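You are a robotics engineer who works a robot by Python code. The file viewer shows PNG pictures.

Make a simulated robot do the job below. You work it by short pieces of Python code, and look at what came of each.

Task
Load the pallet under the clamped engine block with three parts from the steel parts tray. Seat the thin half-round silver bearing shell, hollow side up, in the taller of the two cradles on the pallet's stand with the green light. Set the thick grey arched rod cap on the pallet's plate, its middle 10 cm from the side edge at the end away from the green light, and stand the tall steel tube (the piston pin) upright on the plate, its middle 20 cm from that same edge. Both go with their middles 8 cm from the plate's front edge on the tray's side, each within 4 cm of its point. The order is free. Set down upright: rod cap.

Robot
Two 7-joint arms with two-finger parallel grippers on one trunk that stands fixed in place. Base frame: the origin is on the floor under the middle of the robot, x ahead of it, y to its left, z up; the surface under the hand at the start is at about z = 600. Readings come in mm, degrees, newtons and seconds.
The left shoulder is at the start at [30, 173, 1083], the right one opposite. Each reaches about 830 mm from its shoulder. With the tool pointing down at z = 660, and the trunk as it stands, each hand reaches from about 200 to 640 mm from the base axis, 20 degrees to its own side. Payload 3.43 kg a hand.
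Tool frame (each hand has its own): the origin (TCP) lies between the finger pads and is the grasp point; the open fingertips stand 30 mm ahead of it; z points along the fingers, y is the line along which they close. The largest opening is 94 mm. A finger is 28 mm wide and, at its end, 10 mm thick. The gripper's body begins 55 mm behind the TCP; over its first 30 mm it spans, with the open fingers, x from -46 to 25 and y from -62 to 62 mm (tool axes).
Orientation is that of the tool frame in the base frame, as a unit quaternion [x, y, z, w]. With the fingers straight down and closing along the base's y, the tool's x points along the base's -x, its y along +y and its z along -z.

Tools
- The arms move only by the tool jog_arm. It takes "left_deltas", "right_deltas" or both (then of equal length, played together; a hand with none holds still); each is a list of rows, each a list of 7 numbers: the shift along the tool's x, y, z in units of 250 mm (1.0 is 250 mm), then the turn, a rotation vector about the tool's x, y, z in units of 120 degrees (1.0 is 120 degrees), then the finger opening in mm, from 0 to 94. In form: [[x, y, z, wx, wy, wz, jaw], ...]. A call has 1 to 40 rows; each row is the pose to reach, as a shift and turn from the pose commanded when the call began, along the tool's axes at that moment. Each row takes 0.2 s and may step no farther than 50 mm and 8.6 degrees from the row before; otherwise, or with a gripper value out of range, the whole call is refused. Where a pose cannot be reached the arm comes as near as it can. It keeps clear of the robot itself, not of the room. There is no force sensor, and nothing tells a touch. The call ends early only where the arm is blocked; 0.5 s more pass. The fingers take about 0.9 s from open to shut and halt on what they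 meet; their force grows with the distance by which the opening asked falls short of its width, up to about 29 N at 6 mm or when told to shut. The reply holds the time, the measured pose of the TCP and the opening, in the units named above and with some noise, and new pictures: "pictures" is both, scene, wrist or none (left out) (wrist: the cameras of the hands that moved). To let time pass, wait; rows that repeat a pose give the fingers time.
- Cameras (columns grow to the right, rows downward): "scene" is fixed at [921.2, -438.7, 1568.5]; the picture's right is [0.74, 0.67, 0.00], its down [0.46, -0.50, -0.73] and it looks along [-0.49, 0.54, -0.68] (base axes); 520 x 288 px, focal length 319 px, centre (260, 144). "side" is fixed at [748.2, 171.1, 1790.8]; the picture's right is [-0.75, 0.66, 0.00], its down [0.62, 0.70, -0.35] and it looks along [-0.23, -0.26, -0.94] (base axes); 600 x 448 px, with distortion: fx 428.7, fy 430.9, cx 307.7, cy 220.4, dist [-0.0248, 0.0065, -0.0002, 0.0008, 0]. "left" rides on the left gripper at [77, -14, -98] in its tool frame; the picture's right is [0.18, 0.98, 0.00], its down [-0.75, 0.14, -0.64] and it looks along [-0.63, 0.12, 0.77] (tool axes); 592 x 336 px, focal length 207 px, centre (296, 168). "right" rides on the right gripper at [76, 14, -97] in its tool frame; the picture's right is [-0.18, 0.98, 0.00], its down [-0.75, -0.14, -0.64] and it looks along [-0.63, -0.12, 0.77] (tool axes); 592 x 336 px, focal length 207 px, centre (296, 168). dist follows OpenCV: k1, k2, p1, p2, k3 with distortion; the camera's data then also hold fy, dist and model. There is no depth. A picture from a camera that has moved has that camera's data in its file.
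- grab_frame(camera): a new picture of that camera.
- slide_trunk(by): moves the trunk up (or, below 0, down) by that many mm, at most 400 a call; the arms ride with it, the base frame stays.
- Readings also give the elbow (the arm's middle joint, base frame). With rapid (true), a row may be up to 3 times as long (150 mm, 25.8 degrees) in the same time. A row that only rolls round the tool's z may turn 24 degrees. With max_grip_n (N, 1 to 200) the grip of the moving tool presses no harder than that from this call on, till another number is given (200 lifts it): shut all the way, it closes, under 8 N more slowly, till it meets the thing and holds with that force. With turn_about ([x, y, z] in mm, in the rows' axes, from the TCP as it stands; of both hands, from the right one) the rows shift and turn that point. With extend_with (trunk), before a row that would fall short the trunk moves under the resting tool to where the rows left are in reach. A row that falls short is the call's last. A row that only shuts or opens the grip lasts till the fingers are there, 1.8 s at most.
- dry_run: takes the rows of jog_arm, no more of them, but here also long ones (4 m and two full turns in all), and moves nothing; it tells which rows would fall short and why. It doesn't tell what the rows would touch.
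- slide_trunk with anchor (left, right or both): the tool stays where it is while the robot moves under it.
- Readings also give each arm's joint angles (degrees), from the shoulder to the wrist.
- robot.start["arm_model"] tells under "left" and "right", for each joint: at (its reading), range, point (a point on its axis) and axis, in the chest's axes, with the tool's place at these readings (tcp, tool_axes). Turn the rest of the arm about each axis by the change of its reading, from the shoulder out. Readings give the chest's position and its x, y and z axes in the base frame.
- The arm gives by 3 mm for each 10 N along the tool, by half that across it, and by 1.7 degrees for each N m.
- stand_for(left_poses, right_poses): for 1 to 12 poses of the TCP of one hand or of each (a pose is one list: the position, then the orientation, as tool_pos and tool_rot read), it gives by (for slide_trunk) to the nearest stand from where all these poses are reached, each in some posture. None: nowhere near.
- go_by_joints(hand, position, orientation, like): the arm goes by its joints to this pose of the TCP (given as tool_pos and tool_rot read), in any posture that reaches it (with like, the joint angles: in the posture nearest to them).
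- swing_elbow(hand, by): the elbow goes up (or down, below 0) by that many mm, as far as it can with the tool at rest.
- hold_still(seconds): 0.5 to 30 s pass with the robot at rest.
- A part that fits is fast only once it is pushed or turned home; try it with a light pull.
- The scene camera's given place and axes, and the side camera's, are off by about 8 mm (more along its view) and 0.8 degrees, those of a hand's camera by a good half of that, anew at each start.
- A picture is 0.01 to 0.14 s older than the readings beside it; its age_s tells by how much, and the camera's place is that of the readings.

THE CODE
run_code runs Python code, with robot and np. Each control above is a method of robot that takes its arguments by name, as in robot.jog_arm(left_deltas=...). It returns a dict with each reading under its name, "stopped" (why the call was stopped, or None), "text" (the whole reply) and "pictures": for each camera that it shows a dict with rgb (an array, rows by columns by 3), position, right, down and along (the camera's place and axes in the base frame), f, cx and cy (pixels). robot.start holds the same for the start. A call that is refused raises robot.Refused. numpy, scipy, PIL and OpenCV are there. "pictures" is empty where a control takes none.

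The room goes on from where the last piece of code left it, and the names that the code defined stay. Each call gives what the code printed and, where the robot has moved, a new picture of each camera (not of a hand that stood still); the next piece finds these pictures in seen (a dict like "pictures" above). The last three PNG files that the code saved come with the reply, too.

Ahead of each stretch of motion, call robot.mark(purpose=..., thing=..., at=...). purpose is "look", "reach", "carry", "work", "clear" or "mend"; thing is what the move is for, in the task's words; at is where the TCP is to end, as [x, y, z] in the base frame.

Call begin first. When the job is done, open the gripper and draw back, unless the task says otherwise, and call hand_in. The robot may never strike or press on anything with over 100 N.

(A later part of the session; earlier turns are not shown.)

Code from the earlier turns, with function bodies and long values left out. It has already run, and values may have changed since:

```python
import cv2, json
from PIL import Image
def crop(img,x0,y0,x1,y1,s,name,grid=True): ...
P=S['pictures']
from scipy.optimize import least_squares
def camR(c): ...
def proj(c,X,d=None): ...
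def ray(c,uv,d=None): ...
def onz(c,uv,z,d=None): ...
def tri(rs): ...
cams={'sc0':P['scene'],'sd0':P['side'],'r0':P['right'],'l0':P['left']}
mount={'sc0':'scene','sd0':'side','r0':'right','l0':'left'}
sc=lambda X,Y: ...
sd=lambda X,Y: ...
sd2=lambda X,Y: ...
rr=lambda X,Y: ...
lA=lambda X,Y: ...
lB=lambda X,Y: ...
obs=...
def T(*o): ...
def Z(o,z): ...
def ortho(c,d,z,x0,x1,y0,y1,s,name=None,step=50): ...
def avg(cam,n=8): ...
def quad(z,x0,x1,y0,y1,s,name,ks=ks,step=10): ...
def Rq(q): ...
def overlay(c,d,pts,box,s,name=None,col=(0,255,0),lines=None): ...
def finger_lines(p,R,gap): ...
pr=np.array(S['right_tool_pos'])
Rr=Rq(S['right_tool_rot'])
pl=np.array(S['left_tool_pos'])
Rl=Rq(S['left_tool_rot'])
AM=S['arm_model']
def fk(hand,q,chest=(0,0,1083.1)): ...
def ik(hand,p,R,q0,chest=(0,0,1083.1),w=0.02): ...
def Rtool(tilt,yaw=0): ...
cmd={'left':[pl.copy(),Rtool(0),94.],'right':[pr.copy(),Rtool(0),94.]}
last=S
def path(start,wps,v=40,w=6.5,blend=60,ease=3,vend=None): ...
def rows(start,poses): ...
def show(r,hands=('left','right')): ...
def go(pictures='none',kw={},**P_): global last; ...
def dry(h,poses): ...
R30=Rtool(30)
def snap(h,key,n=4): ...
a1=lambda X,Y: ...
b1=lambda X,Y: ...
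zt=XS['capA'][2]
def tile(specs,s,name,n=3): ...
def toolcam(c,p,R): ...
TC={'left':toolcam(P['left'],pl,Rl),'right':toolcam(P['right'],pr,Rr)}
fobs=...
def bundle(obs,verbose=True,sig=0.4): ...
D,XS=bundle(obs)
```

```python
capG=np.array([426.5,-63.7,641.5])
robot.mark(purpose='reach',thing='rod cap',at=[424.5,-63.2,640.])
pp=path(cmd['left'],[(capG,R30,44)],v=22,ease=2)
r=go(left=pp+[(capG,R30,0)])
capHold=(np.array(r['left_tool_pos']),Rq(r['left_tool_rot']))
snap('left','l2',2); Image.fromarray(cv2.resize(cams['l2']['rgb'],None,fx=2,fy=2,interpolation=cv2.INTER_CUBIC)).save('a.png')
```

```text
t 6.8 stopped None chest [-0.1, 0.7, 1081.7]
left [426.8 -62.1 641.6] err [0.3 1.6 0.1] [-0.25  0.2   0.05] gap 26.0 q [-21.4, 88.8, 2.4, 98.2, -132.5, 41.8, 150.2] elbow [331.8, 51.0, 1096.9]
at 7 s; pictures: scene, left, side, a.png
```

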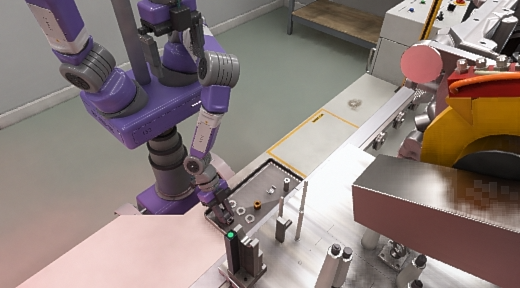

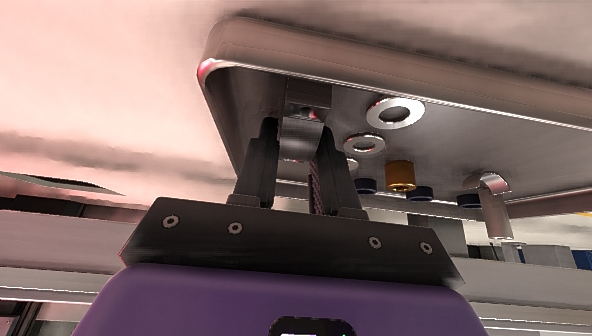

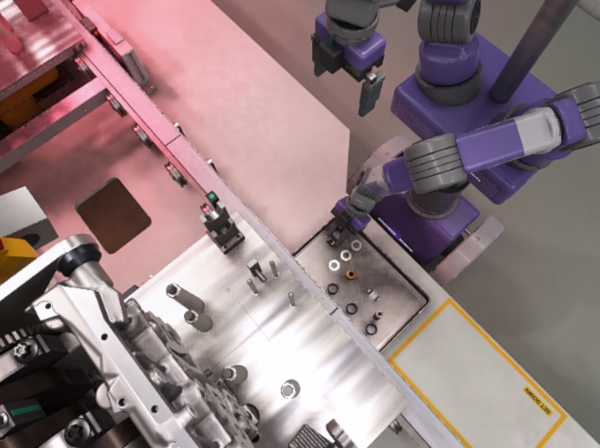

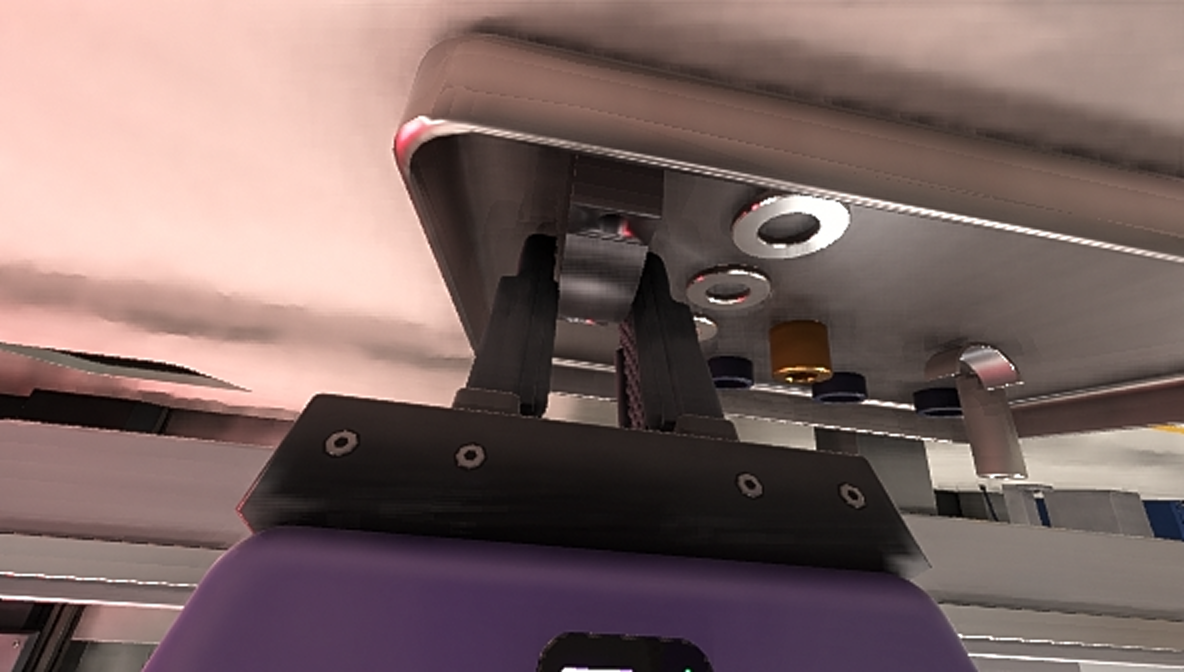

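```python
g=robot.grab_frame(camera='left'); print(g['text'])
above=np.array([699.,250,856])
pp=path(cmd['left'],[(np.array([428,-58,745.]),R30,0),(np.array([520,170,900.]),R30,0),(np.array([690,250,900.]),R30,0),(above,R30,0)],v=40,blend=50)
for p,R,j in pp: print(p.round())
dry('left',pp)
```

```text
taken
[427. -63. 651.]
[427. -62. 673.]
[428. -59. 708.]
[432. -48. 741.]
[441. -25. 767.]
[454.   5. 788.]
[466.  36. 809.]
[478.  67. 830.]
[491.  97. 851.]
[503. 128. 871.]
[519. 156. 889.]
[544. 179. 898.]
[578. 197. 900.]
[613. 214. 900.]
[649. 231. 900.]
[679. 244. 893.]
[694. 250. 878.]
[698. 250. 862.]
[699. 250. 856.]
every row is in reach
at 7 s; pictures: scene, side
```

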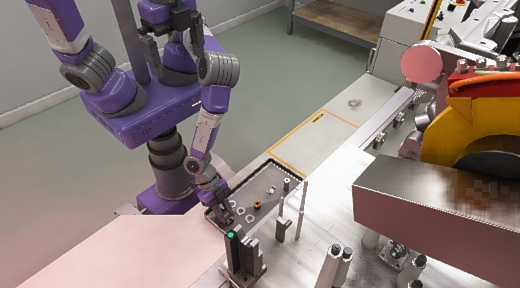

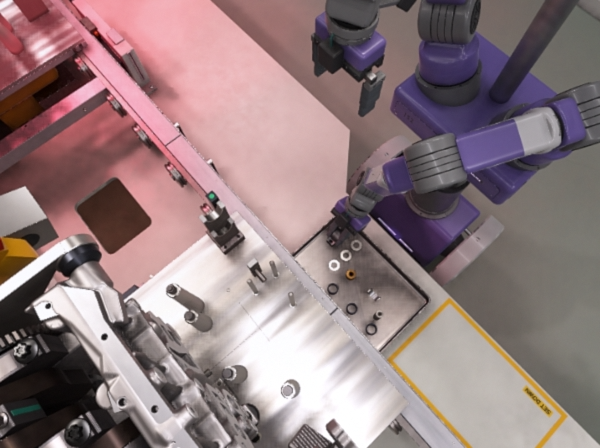

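```python
c=avg('left',4); c2=dict(c); c2['rgb']=(255*(c['rgb']/255.)**0.55).astype(np.uint8)
t=dict(TC['left']); t['rgb']=c2['rgb']
overlay(t,D['left'],[[11.4,s*g/2,30] for s in(-1,1) for g in (26,)],(240,60,380,200),7,'a.png');
```

```text
at 7 s; pictures: a.png
```

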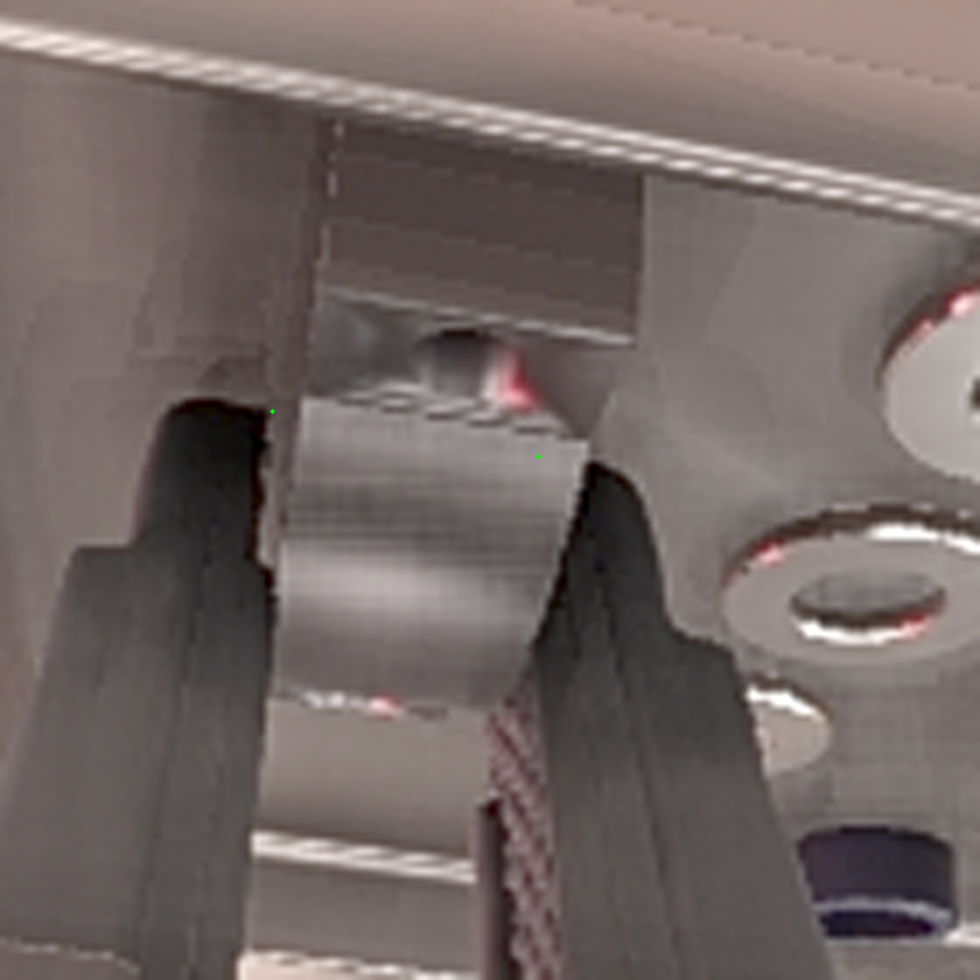

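```python
cams['l2']=c; 
a2=lambda X,Y:('l2',(240+X/7,60+Y/7))
print(T(a1(418,240),a2(320,290)),T(a1(617,272),a2(635,345)))
print(T(a1(511,293),a2(462,362)))
for z in (618,620,622): print(z,Z(a2(320,290),z),Z(a2(635,345),z))
print(c['position'], capHold[0]+capHold[1]@TC['left']['position'])
```

```text
(array([394. , -75.6, 622.7]), [0.0, 0.0]) (array([390.8, -54. , 625. ]), [0.1, 0.1])
(array([399.1, -64.4, 622.7]), [0.1, 0.1])
618 [400.  -75.4 618. ] [399.8 -51.4 618. ]
620 [397.4 -75.5 620. ] [397.3 -52.2 620. ]
622 [394.9 -75.5 622. ] [394.7 -53.  622. ]
[312.  -77.5 687.9] [313.70958139 -75.14457416 688.90038375]
at 7 s; pictures: none, as the robot has not moved
```

```python
for h in('left','right'):
    fr=[robot.grab_frame(camera=h)['pictures'][h] for i in range(6)]
    print(np.array([np.r_[f['position'],f['along']] for f in fr]))
print(fk('left',last['left_joint angles'],last['chest position'])[0],last['left_tool_pos'],last['chest axes'])
print(g.keys())
```

```text
[[ 3.120e+02 -7.750e+01  6.879e+02  9.295e-01  1.187e-01 -3.492e-01]
 [ 3.120e+02 -7.750e+01  6.879e+02  9.295e-01  1.187e-01 -3.492e-01]
 [ 3.120e+02 -7.750e+01  6.879e+02  9.295e-01  1.187e-01 -3.492e-01]
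 [ 3.120e+02 -7.750e+01  6.879e+02  9.295e-01  1.187e-01 -3.492e-01]
 [ 3.120e+02 -7.750e+01  6.879e+02  9.295e-01  1.187e-01 -3.492e-01]
 [ 3.120e+02 -7.750e+01  6.879e+02  9.295e-01  1.187e-01 -3.492e-01]]
[[ 3.371e+02 -1.039e+02  1.343e+03  6.302e-01 -1.194e-01 -7.672e-01]
 [ 3.371e+02 -1.039e+02  1.343e+03  6.302e-01 -1.194e-01 -7.672e-01]
 [ 3.371e+02 -1.039e+02  1.343e+03  6.302e-01 -1.194e-01 -7.672e-01]
 [ 3.371e+02 -1.039e+02  1.343e+03  6.302e-01 -1.194e-01 -7.672e-01]
 [ 3.371e+02 -1.039e+02  1.343e+03  6.302e-01 -1.194e-01 -7.672e-01]
 [ 3.371e+02 -1.039e+02  1.343e+03  6.302e-01 -1.194e-01 -7.672e-01]]
[426.94751384 -61.41011628 640.43665622] [426.8, -62.1, 641.6] [[1.0, 0.0, 0.0], [0.0, 1.0, 0.0], [0.0, 0.0, 1.0]]
dict_keys(['stopped', 'text', 'taken', 'pictures'])
at 7 s; pictures: none, as the robot has not moved
```

```python
MOUNT={'left':np.array([77.,-14,-98]),'right':np.array([76.,14,-97])}
for h in TC:
    TC[h]=toolcam(P[h],[0,0,0],np.array(AM[h]['tool_axes']).T); TC[h]['position']=MOUNT[h]
def toolpose(h,c):
    R=camR(c)@camR(TC[h]).T; return c['position']-R@MOUNT[h],R
capHold=toolpose('left',cams['l2']); print(capHold[0])
robot.mark(purpose='carry',thing='rod cap',at=[699.,250,837])
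r=go(left=path(cmd['left'],[(np.array([428,-60,700.]),R30,0)],v=30,ease=2))
c=avg('left',2); t=dict(TC['left']); t['rgb']=(255*(c['rgb']/255.)**0.55).astype(np.uint8)
overlay(t,D['left'],[[11.4,s*g/2,30] for s in(-1,1) for g in (26,)],(240,40,380,180),7,'a.png');
```

```text
[427.58380744 -63.56227897 641.26178187]
t 7.9 stopped None chest [-0.2, -0.6, 1079.8]
left [427.6 -59.4 698.9] err [-0.4  0.6 -1.1] [-0.25  0.2   0.05] gap 26.0 q [-23.6, 78.7, 3.0, 106.8, -128.4, 41.1, 148.4] elbow [325.5, 61.6, 1155.3]
at 8 s; pictures: scene, left, side, a.png
```

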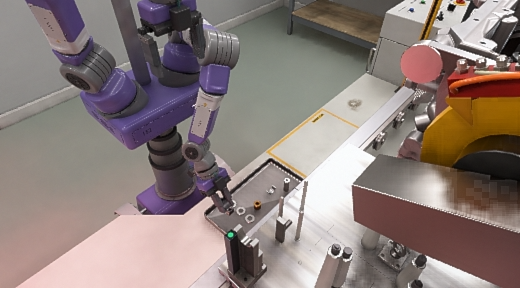

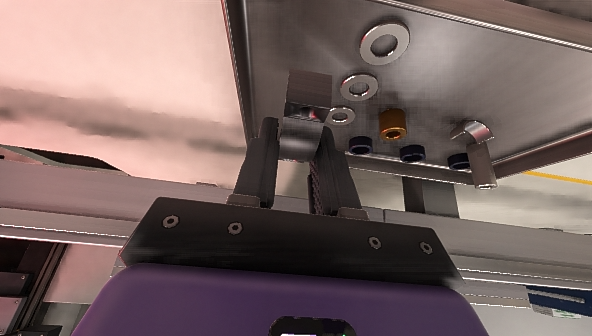

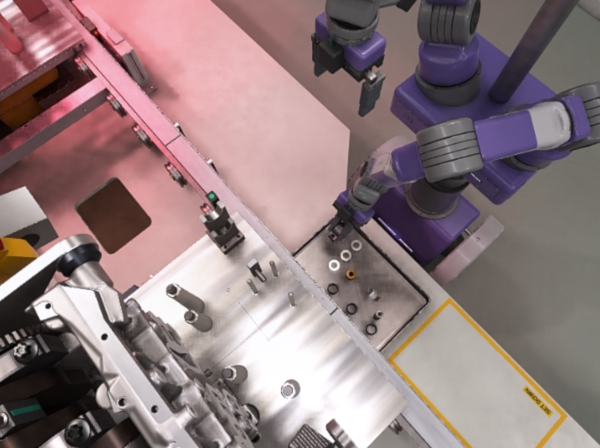

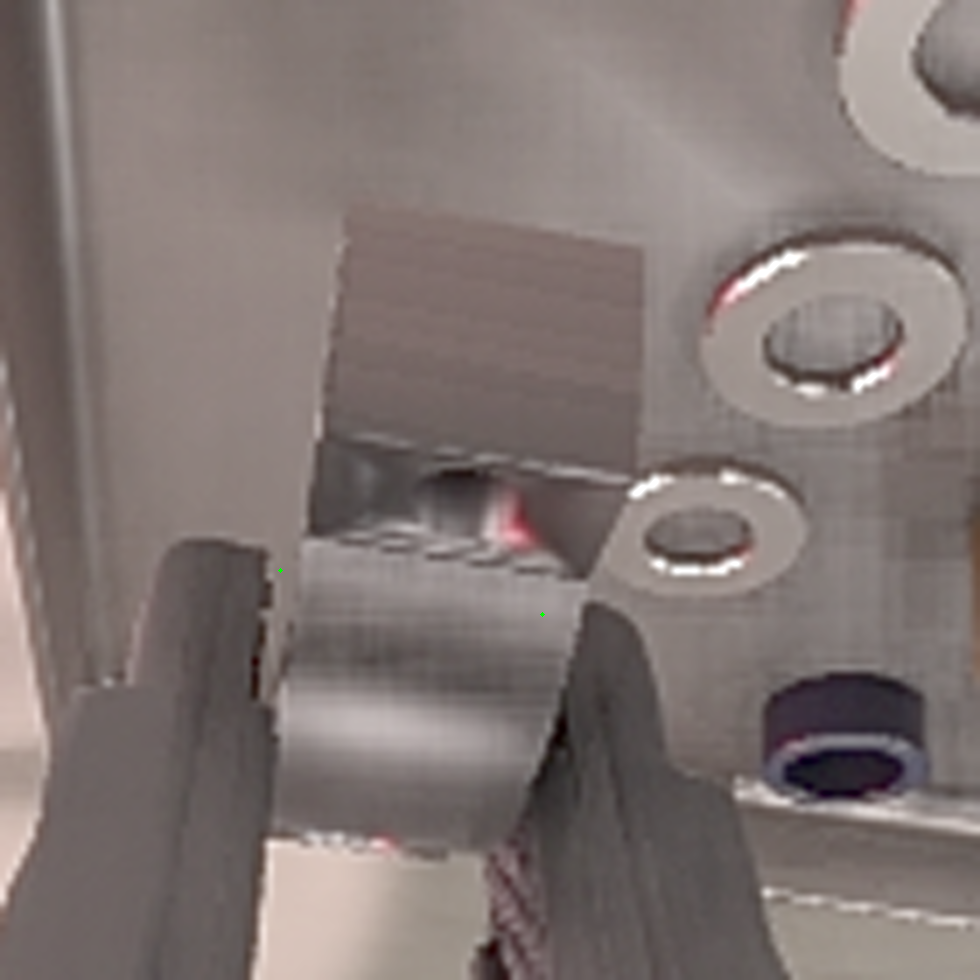

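```python
cams['l3']=c; mount['l3']='left'
D,XS=bundle(obs)
t=dict(TC['left']); t['rgb']=(255*(c['rgb']/255.)**0.55).astype(np.uint8)
def flines(gap,w=12):
    L=[]
    for s in(-1,1):
        L.append(np.array([[w,s*gap/2,-30],[w,s*gap/2,30],[-w,s*gap/2,30],[-w,s*gap/2,-30]]))
        for z in (20,10,0,-10): L.append(np.array([[w,s*gap/2,z],[w,s*(gap/2+3),z]]))
    return L
a=overlay(t,D['left'],None,(225,100,375,225),4,lines=flines(26))
b=overlay(t,D['left'],None,(225,100,375,225),4)
t['rgb']=(255*(cams['l1']['rgb']/255.)**0.55).astype(np.uint8)
a_=overlay(t,D['left'],None,(225,100,375,225),4,lines=flines(44.1)); b_=overlay(t,D['left'],None,(225,100,375,225),4)
Image.fromarray(np.vstack([np.hstack([a,b]),np.hstack([a_,b_])])).save('a.png')
t['rgb']=(255*(cams['l0']['rgb']/255.)**0.55).astype(np.uint8)
overlay(t,D['left'],None,(325,120,455,240),8,'b.png',lines=flines(93.9));
```

```text
scene [ 9.4  7.7 -0.8] [-1.44  0.31 -0.33]
side [-1.  -1.1 -7.2] [-0.25 -0.25  0.58]
right [ 2.3 -1.5 -8.9] [-0.5   0.57 -0.2 ]
left [ 0.8 -0.4  1.7] [ 0.01 -0.25  0.18]
tip corner [12.  29.9] [array([-0. ,  0.2]), array([ 0.2, -0. ]), array([0.3, 0.3]), array([-0.4, -0.5]), array([-0.1, -0.1]), array([0., 0.])]
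green [ 667.8 -228.9  980. ] [('sc0', 0.0), ('sd0', 0.2), ('r0', 0.1), ('l0', 0.1)]
brass [487.4  46.1 625.6] [('sc0', 0.3), ('sd0', 0.2), ('r0', 0.3), ('l0', 0.2), ('l1', 0.1)]
pintop [512.5 176.2 658.5] [('sc0', 0.3), ('sd0', 0.3), ('r0', 0.1), ('l0', 0.2), ('l1', 0.1)]
w1 [412.7  -7.  605. ] [('sc0', 0.1), ('sd0', 0.2), ('r0', 0.3), ('l1', 0.1)]
w2 [456.3  -5.7 605.4] [('sc0', 0.2), ('sd0', 0.2), ('r0', 0.3), ('l0', 0.1), ('l1', 0.1)]
w3 [501.2  -6.8 607.1] [('sc0', 0.1), ('sd0', 0.1), ('r0', 0.2), ('l0', 0.1)]
r1 [550.3  40.1 610.5] [('sd0', 0.0), ('r0', 0.1), ('l0', 0.1)]
r2 [549.  115.1 615.5] [('sd0', 0.4), ('r0', 0.5), ('l0', 0.5), ('l1', 0.2)]
r3 [548.  189.6 612.5] [('sd0', 0.1), ('r0', 0.1), ('l0', 0.2)]
tape [566.7 281.4 602. ] [('sd0', 0.1), ('r0', 0.1), ('l0', 0.0)]
plFR [ 627.7 -241.7  797.8] [('sd0', 0.6), ('r0', 0.7), ('l0', 0.4)]
blocktop [689.  -86.7 891.3] [('sc0', 0.4), ('sd0', 0.5), ('r0', 0.3), ('l0', 0.2)]
seam1 [598.5  98.7 760.8] [('sd0', 0.3), ('r0', 0.4), ('l0', 0.3)]
capA [405.  -62.8 618.8] [('sd0', 0.2), ('r0', 1.2), ('sc0', 0.3), ('l1', 0.1)]
capB [463.1 -61.2 615.1] [('sd0', 0.5), ('r0', 0.4), ('sc0', 0.5), ('l0', 0.4)]
holeA [ 668.5 -177.2  828.1] [('sd0', 0.2), ('r0', 0.1), ('l0', 0.1)]
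holeB [ 708.  -178.4  827.7] [('sd0', 0.2), ('r0', 0.2), ('l0', 0.2)]
hiA [ 664.8 -205.1  971.4] [('sd0', 0.1), ('l0', 0.4), ('sc0', 0.1), ('r0', 0.5)]
hiB [ 711.2 -205.2  971.1] [('sd0', 0.5), ('l0', 0.4), ('sc0', 0.2), ('r0', 1.3)]
at 8 s; pictures: a.png, b.png
```

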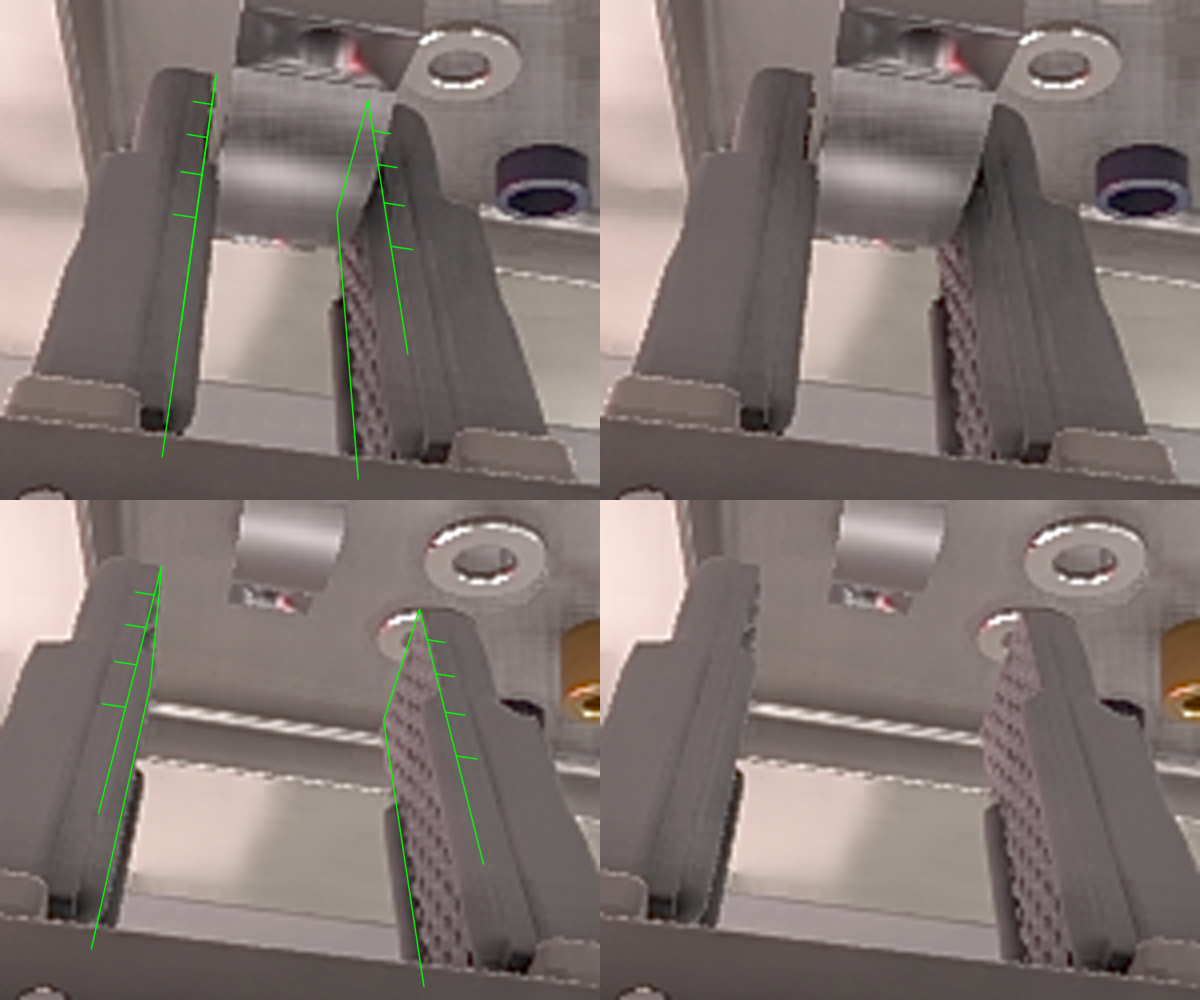

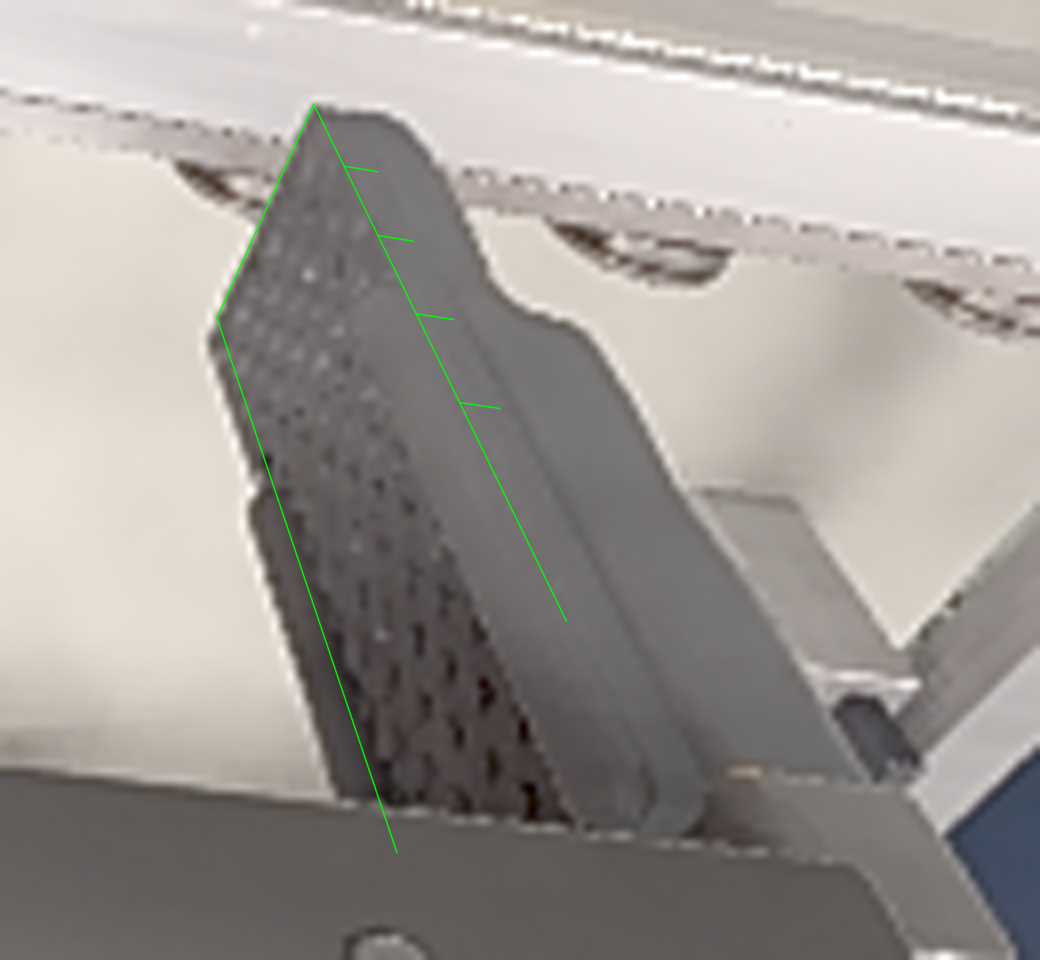

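```python
above=np.array([699.,250,854])
pp=path(cmd['left'],[(np.array([440,-25,770.]),R30,0),(np.array([525,170,897.]),R30,0),(np.array([685,247,895.]),R30,0),(above,R30,0)],v=40,blend=50,ease=2)
r=go(left=pp)
snap('left','l4',3); print(toolpose('left',cams['l4'])[0])
cams['sd4']=avg('side',3); mount['sd4']='side'
overlay(cams['l4'],D['left'],None,(0,0,592,336),2,'a.png',lines=[np.array([[627.5,-245,798],[627.5,350,798],[1000,350,798]])]);
crop(cams['sd4']['rgb'],260,300,460,448,5,'b.png')
```

```text
t 11.5 stopped None chest [0.8, -0.9, 1082.0]
left [699.1 250.3 854.3] err [0.1 0.3 0.3] [ 0.03 -0.02 -0.11] gap 26.0 q [-12.3, 73.1, -49.8, 59.3, -125.3, -31.9, 139.9] elbow [345.5, 161.4, 1162.9]
[700.15394599 251.15368424 852.97092791]
at 11 s; pictures: scene, left, side, a.png, b.png
```

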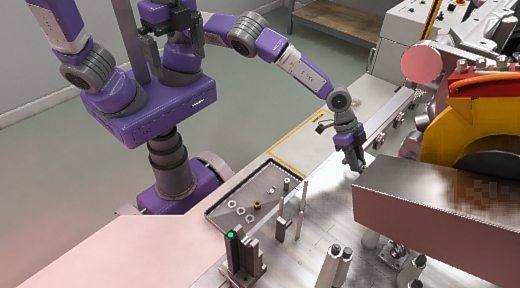

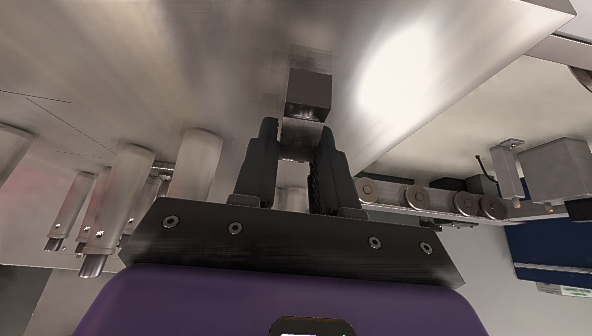

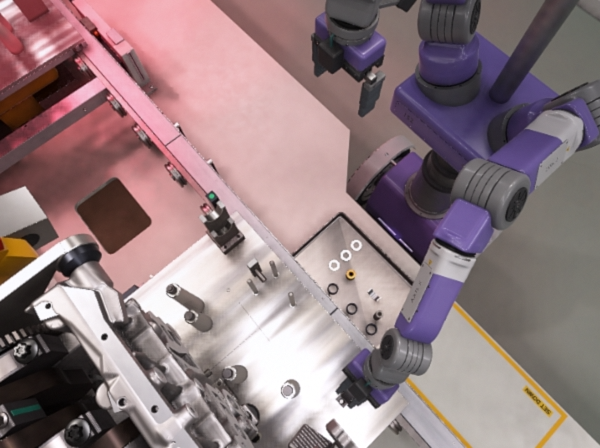

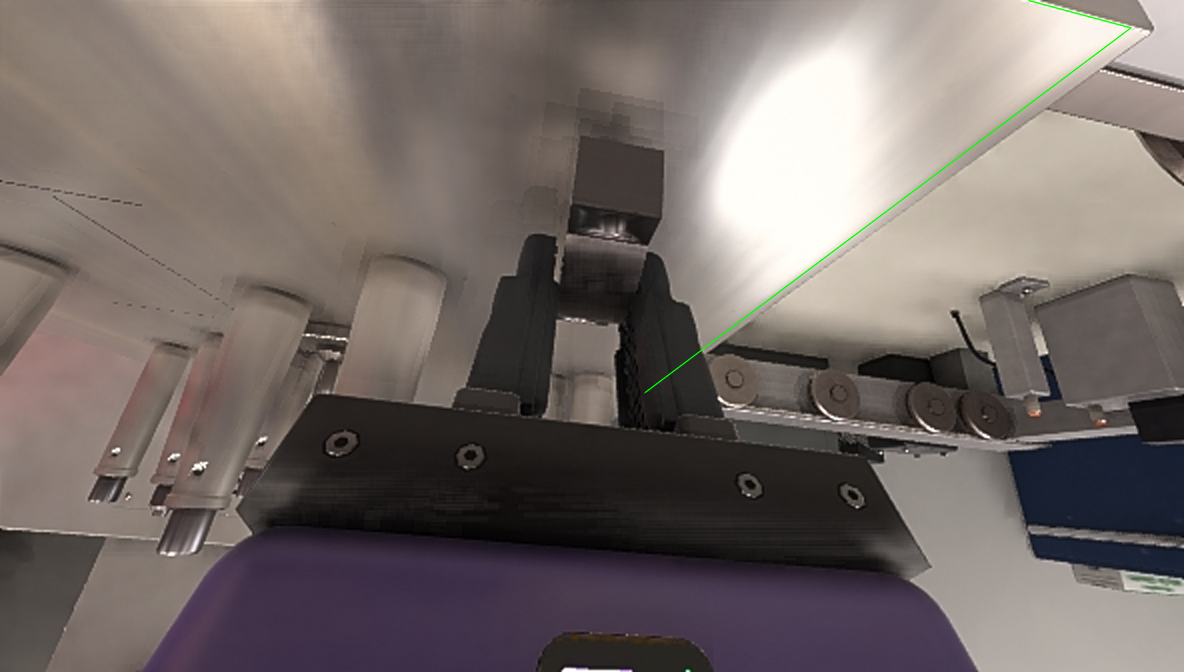

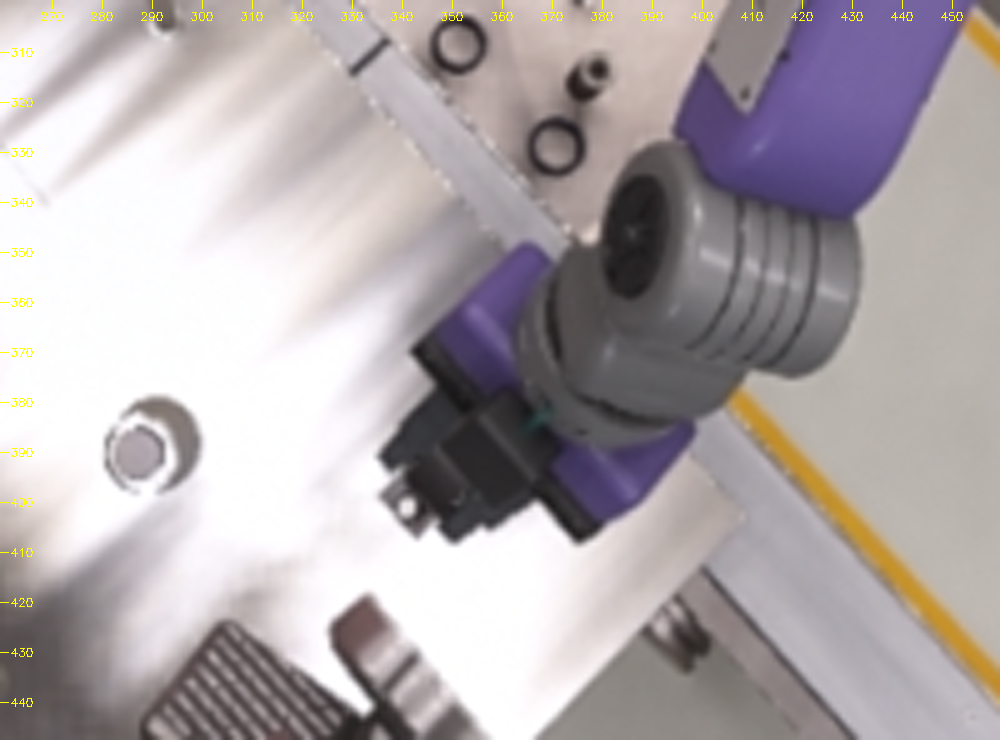

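```python
tile([('l4',(567,22),22),('r0',(470,100),22),('l0',(308,128),22),('sd0',(405,403),22),('sc0',(347,145),22),('l4',(310,62),22)],9,'a.png')
def onx(o,x):
    p,v=ray(cams[o[0]],o[1],D[mount[o[0]]]); return (p+v*(x-p[0])/v[0]).round(1)
print(onx(('l4',(311,72)),670),onx(('l4',(311,48)),670))
print(T(('l4',(577,15)),('sd0',(408.5,402.5)),rr(1143,483),lB(866,632)))
```

```text
[670.  251.6 811.8] [670.  250.5 794.7]
(array([627.3, 350.3, 800.3]), [2.1, 1.6, 3.0, 3.0])
at 11 s; pictures: t.png, a.png
```

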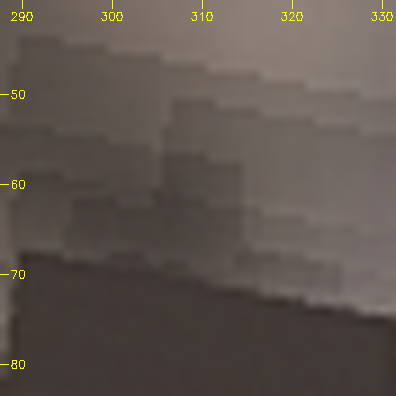

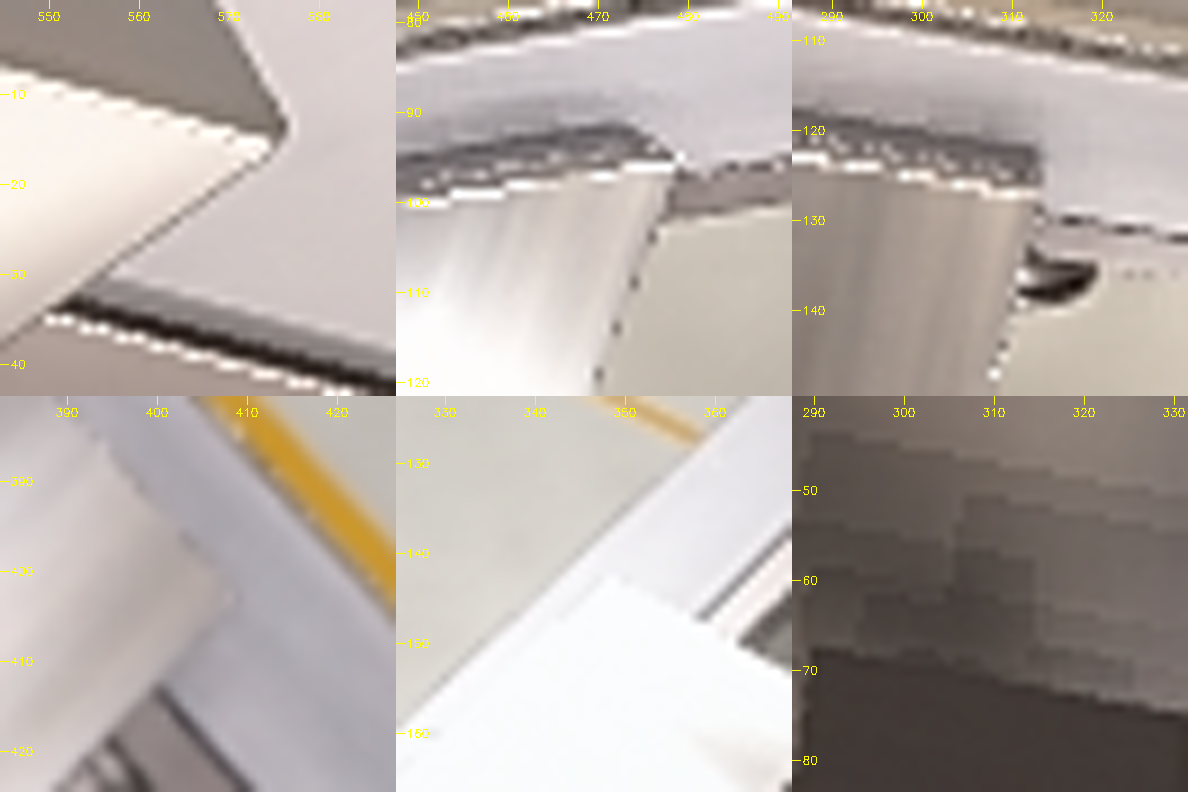

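```python
obs['plFL']=[('l4',(576.8,15.3)),('r0',(479.5,96.2)),('l0',(313.8,127.2)),('sd0',(409,402.8)),('sc0',(348.5,142.5))]
D,XS=bundle(obs)
for z in (795,798,801): print(z,Z(('l4',(576.8,15.3)),z),Z(('l4',(400,148)),z),Z(('l4',(204,127.5)),z),Z(lB(508,806),z),Z(('sd0',(294,379)),z))
```

```text
scene [10.7  8.5  4.2] [-1.43  0.15 -0.62]
side [ 1.8 -1.4 -7.1] [-0.27 -0.38  0.39]
right [ 2.1 -1.4 -8.7] [-0.49  0.68 -0.35]
left [ 0.6 -0.1  1.9] [ 0.1  -0.17  0.13]
tip corner [11.8 29.9] [array([-0. ,  0.1]), array([0.2, 0. ]), array([0.3, 0.2]), array([-0.4, -0.5]), array([-0.1, -0.3]), array([0.1, 0.2])]
green [ 668.  -227.9  980. ] [('sc0', 0.0), ('sd0', 0.1), ('r0', 0.1), ('l0', 0.1)]
brass [486.8  46.2 625.6] [('sc0', 0.3), ('sd0', 0.2), ('r0', 0.3), ('l0', 0.2), ('l1', 0.1)]
pintop [511.6 176.1 658.4] [('sc0', 0.2), ('sd0', 0.5), ('r0', 0.2), ('l0', 0.3), ('l1', 0.2)]
w1 [412.4  -7.  605.2] [('sc0', 0.0), ('sd0', 0.2), ('r0', 0.3), ('l1', 0.1)]
w2 [455.9  -5.6 605.5] [('sc0', 0.1), ('sd0', 0.2), ('r0', 0.2), ('l0', 0.1), ('l1', 0.1)]
w3 [500.7  -6.6 607.2] [('sc0', 0.1), ('sd0', 0.1), ('r0', 0.2), ('l0', 0.1)]
r1 [549.7  40.4 610.7] [('sd0', 0.0), ('r0', 0.2), ('l0', 0.1)]
r2 [548.3 115.3 615.4] [('sd0', 0.3), ('r0', 0.5), ('l0', 0.5), ('l1', 0.3)]
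r3 [546.9 189.9 612.9] [('sd0', 0.1), ('r0', 0.1), ('l0', 0.2)]
tape [565.3 281.6 602.6] [('sd0', 0.0), ('r0', 0.1), ('l0', 0.1)]
plFR [ 627.9 -241.1  797.8] [('sd0', 0.7), ('r0', 0.7), ('l0', 0.4)]
blocktop [688.5 -85.8 891.5] [('sc0', 0.6), ('sd0', 0.5), ('r0', 0.4), ('l0', 0.3)]
seam1 [597.6  99.2 761.3] [('sd0', 0.3), ('r0', 0.3), ('l0', 0.3)]
capA [405.  -62.7 618.9] [('sd0', 0.2), ('r0', 1.3), ('sc0', 0.4), ('l1', 0.1)]
capB [462.9 -61.1 615.1] [('sd0', 0.5), ('r0', 0.4), ('sc0', 0.5), ('l0', 0.4)]
holeA [ 668.5 -176.4  828.2] [('sd0', 0.2), ('r0', 0.1), ('l0', 0.2)]
holeB [ 708.  -177.4  827.8] [('sd0', 0.2), ('r0', 0.2), ('l0', 0.2)]
hiA [ 664.9 -204.2  971.4] [('sd0', 0.1), ('l0', 0.4), ('sc0', 0.1), ('r0', 0.5)]
hiB [ 711.1 -204.   971.2] [('sd0', 0.6), ('l0', 0.4), ('sc0', 0.2), ('r0', 1.2)]
plFL [626.2 352.  800.6] [('l4', 0.0), ('r0', 0.6), ('l0', 0.4), ('sd0', 0.2), ('sc0', 0.3)]
795 [628.3 358.6 795. ] [761.4 365.8 795. ] [783.  164.6 795. ] [785.  159.4 795. ] [779.7 150.6 795. ]
798 [627.1 355.1 798. ] [756.4 362.1 798. ] [777.3 166.7 798. ] [782.5 159.9 798. ] [779.6 150.7 798. ]
801 [625.9 351.6 801. ] [751.3 358.4 801. ] [771.6 168.8 801. ] [780.  160.5 801. ] [779.5 150.7 801. ]
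at 11 s; pictures: none, as the robot has not moved
```

```python
tgt=np.array([698.5,251,838.])
r=go(left=path(cmd['left'],[(tgt,R30,0)],v=8,ease=2))
snap('left','l5',3); print(toolpose('left',cams['l5'])[0])
tile([('l3',(305,110),60),('l4',(305,110),60),('l5',(305,110),60)],3,'b.png')
gm=lambda im:(255*(im/255.)**0.55).astype(np.uint8)
Image.fromarray(np.hstack([cv2.resize(gm(cams[k]['rgb'][45:175,270:345]),None,fx=6,fy=6,interpolation=cv2.INTER_CUBIC) for k in('l2','l4','l5')])).save('a.png')
```

```text
t 12.9 stopped None chest [0.7, -1.0, 1082.0]
left [697.8 251.1 838. ] err [-0.7  0.1  0. ] [ 0.03 -0.02 -0.11] gap 26.0 q [-11.2, 74.4, -48.9, 58.9, -124.2, -30.6, 138.6] elbow [345.0, 163.0, 1156.7]
[699.64252125 250.96809333 837.96623374]
at 13 s; pictures: scene, left, side, t.png, b.png, a.png
```

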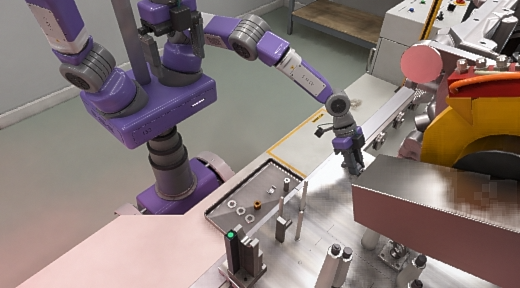

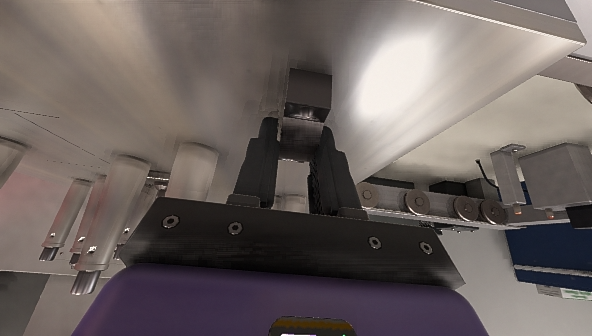

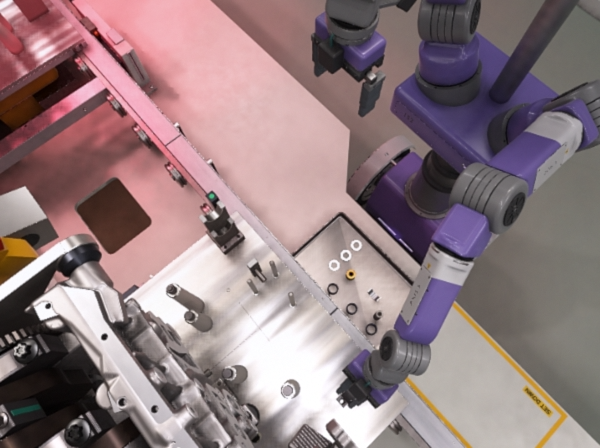

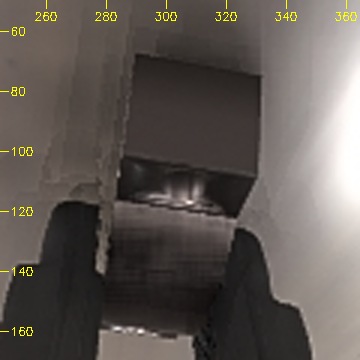

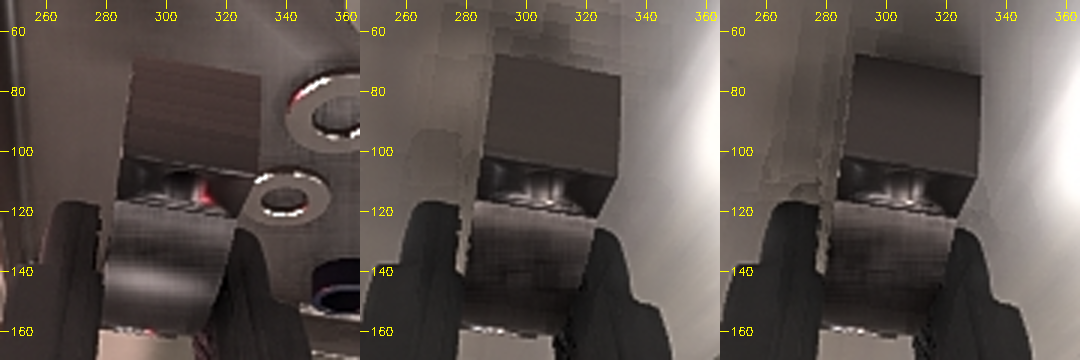

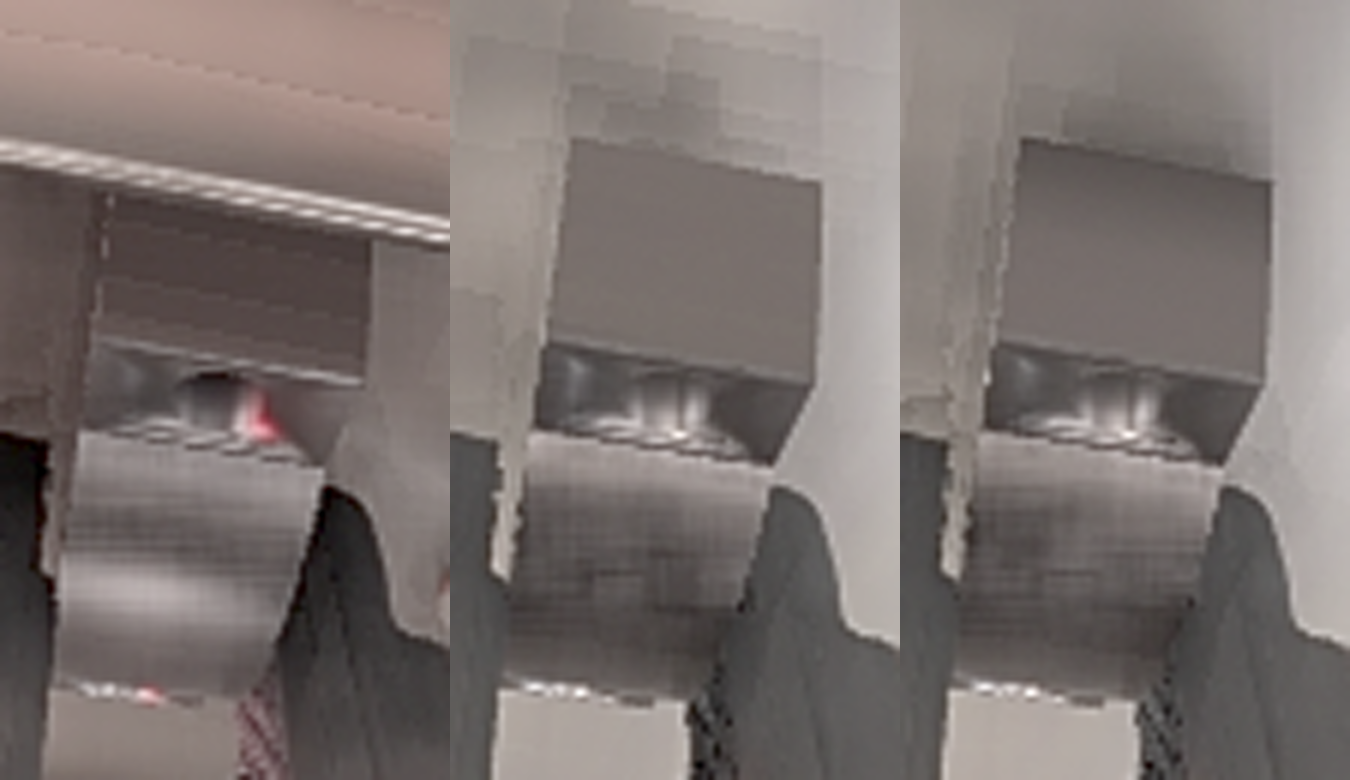

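```python
robot.mark(purpose='clear',thing='rod cap',at=[672.,251,892])
p0=cmd['left'][0].copy()
pinG=np.array([502.6,175.8,665.]); pre=pinG-R30[:,2]*50
r=go(left=[(p0,R30,46)])
robot.mark(purpose='reach',thing='piston pin',at=[503.6,176.,664.])
pp=path(cmd['left'],[(p0+[-26,0,58],R30,46),(np.array([540,205,885.]),R30,46),(np.array([470,178,760.]),R30,46),(pre,R30,46)],v=40,blend=40,ease=2)
for p,R,j in pp: print(p.round(),end=' ')
dry('left',pp)
r=go(left=pp)
snap('left','l6',3); print(toolpose('left',cams['l6'])[0])
cams['sd6']=avg('side',3); mount['sd6']='side'
crop(gm(cams['l6']['rgb']),200,40,400,200,6,'a.png')
ortho(cams['sd6'],D['side'],815,560,860,80,400,3,'b.png');
```

```text
t 13.6 stopped None chest [0.6, -1.1, 1082.0]
left [698.2 251.1 837.9] err [-0.3  0.1 -0.1] [ 0.03 -0.02 -0.11] gap 45.4 q [-11.2, 74.5, -48.9, 58.7, -124.2, -30.7, 138.7] elbow [346.5, 162.2, 1155.1]
[693. 251. 850.] [680. 250. 876.] [655. 244. 891.] [622. 233. 892.] [588. 222. 889.] [555. 210. 883.] [530. 201. 864.] [512. 194. 834.] [494. 187. 803.] [479. 181. 771.] [473. 177. 737.] [477. 176. 716.] [478. 176. 708.] every row is in reach
t 16.6 stopped None chest [0.2, -0.9, 1084.4]
left [477.5 176.5 708.7] err [-0.1  0.7  0.4] [ 0.03 -0.02 -0.11] gap 45.4 q [20.6, 64.5, 9.7, 113.9, -153.7, 36.8, 128.8] elbow [318.3, 304.0, 1148.2]
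[479.63174401 176.44026886 707.47108418]
at 17 s; pictures: scene, left, side, a.png, b.png
```

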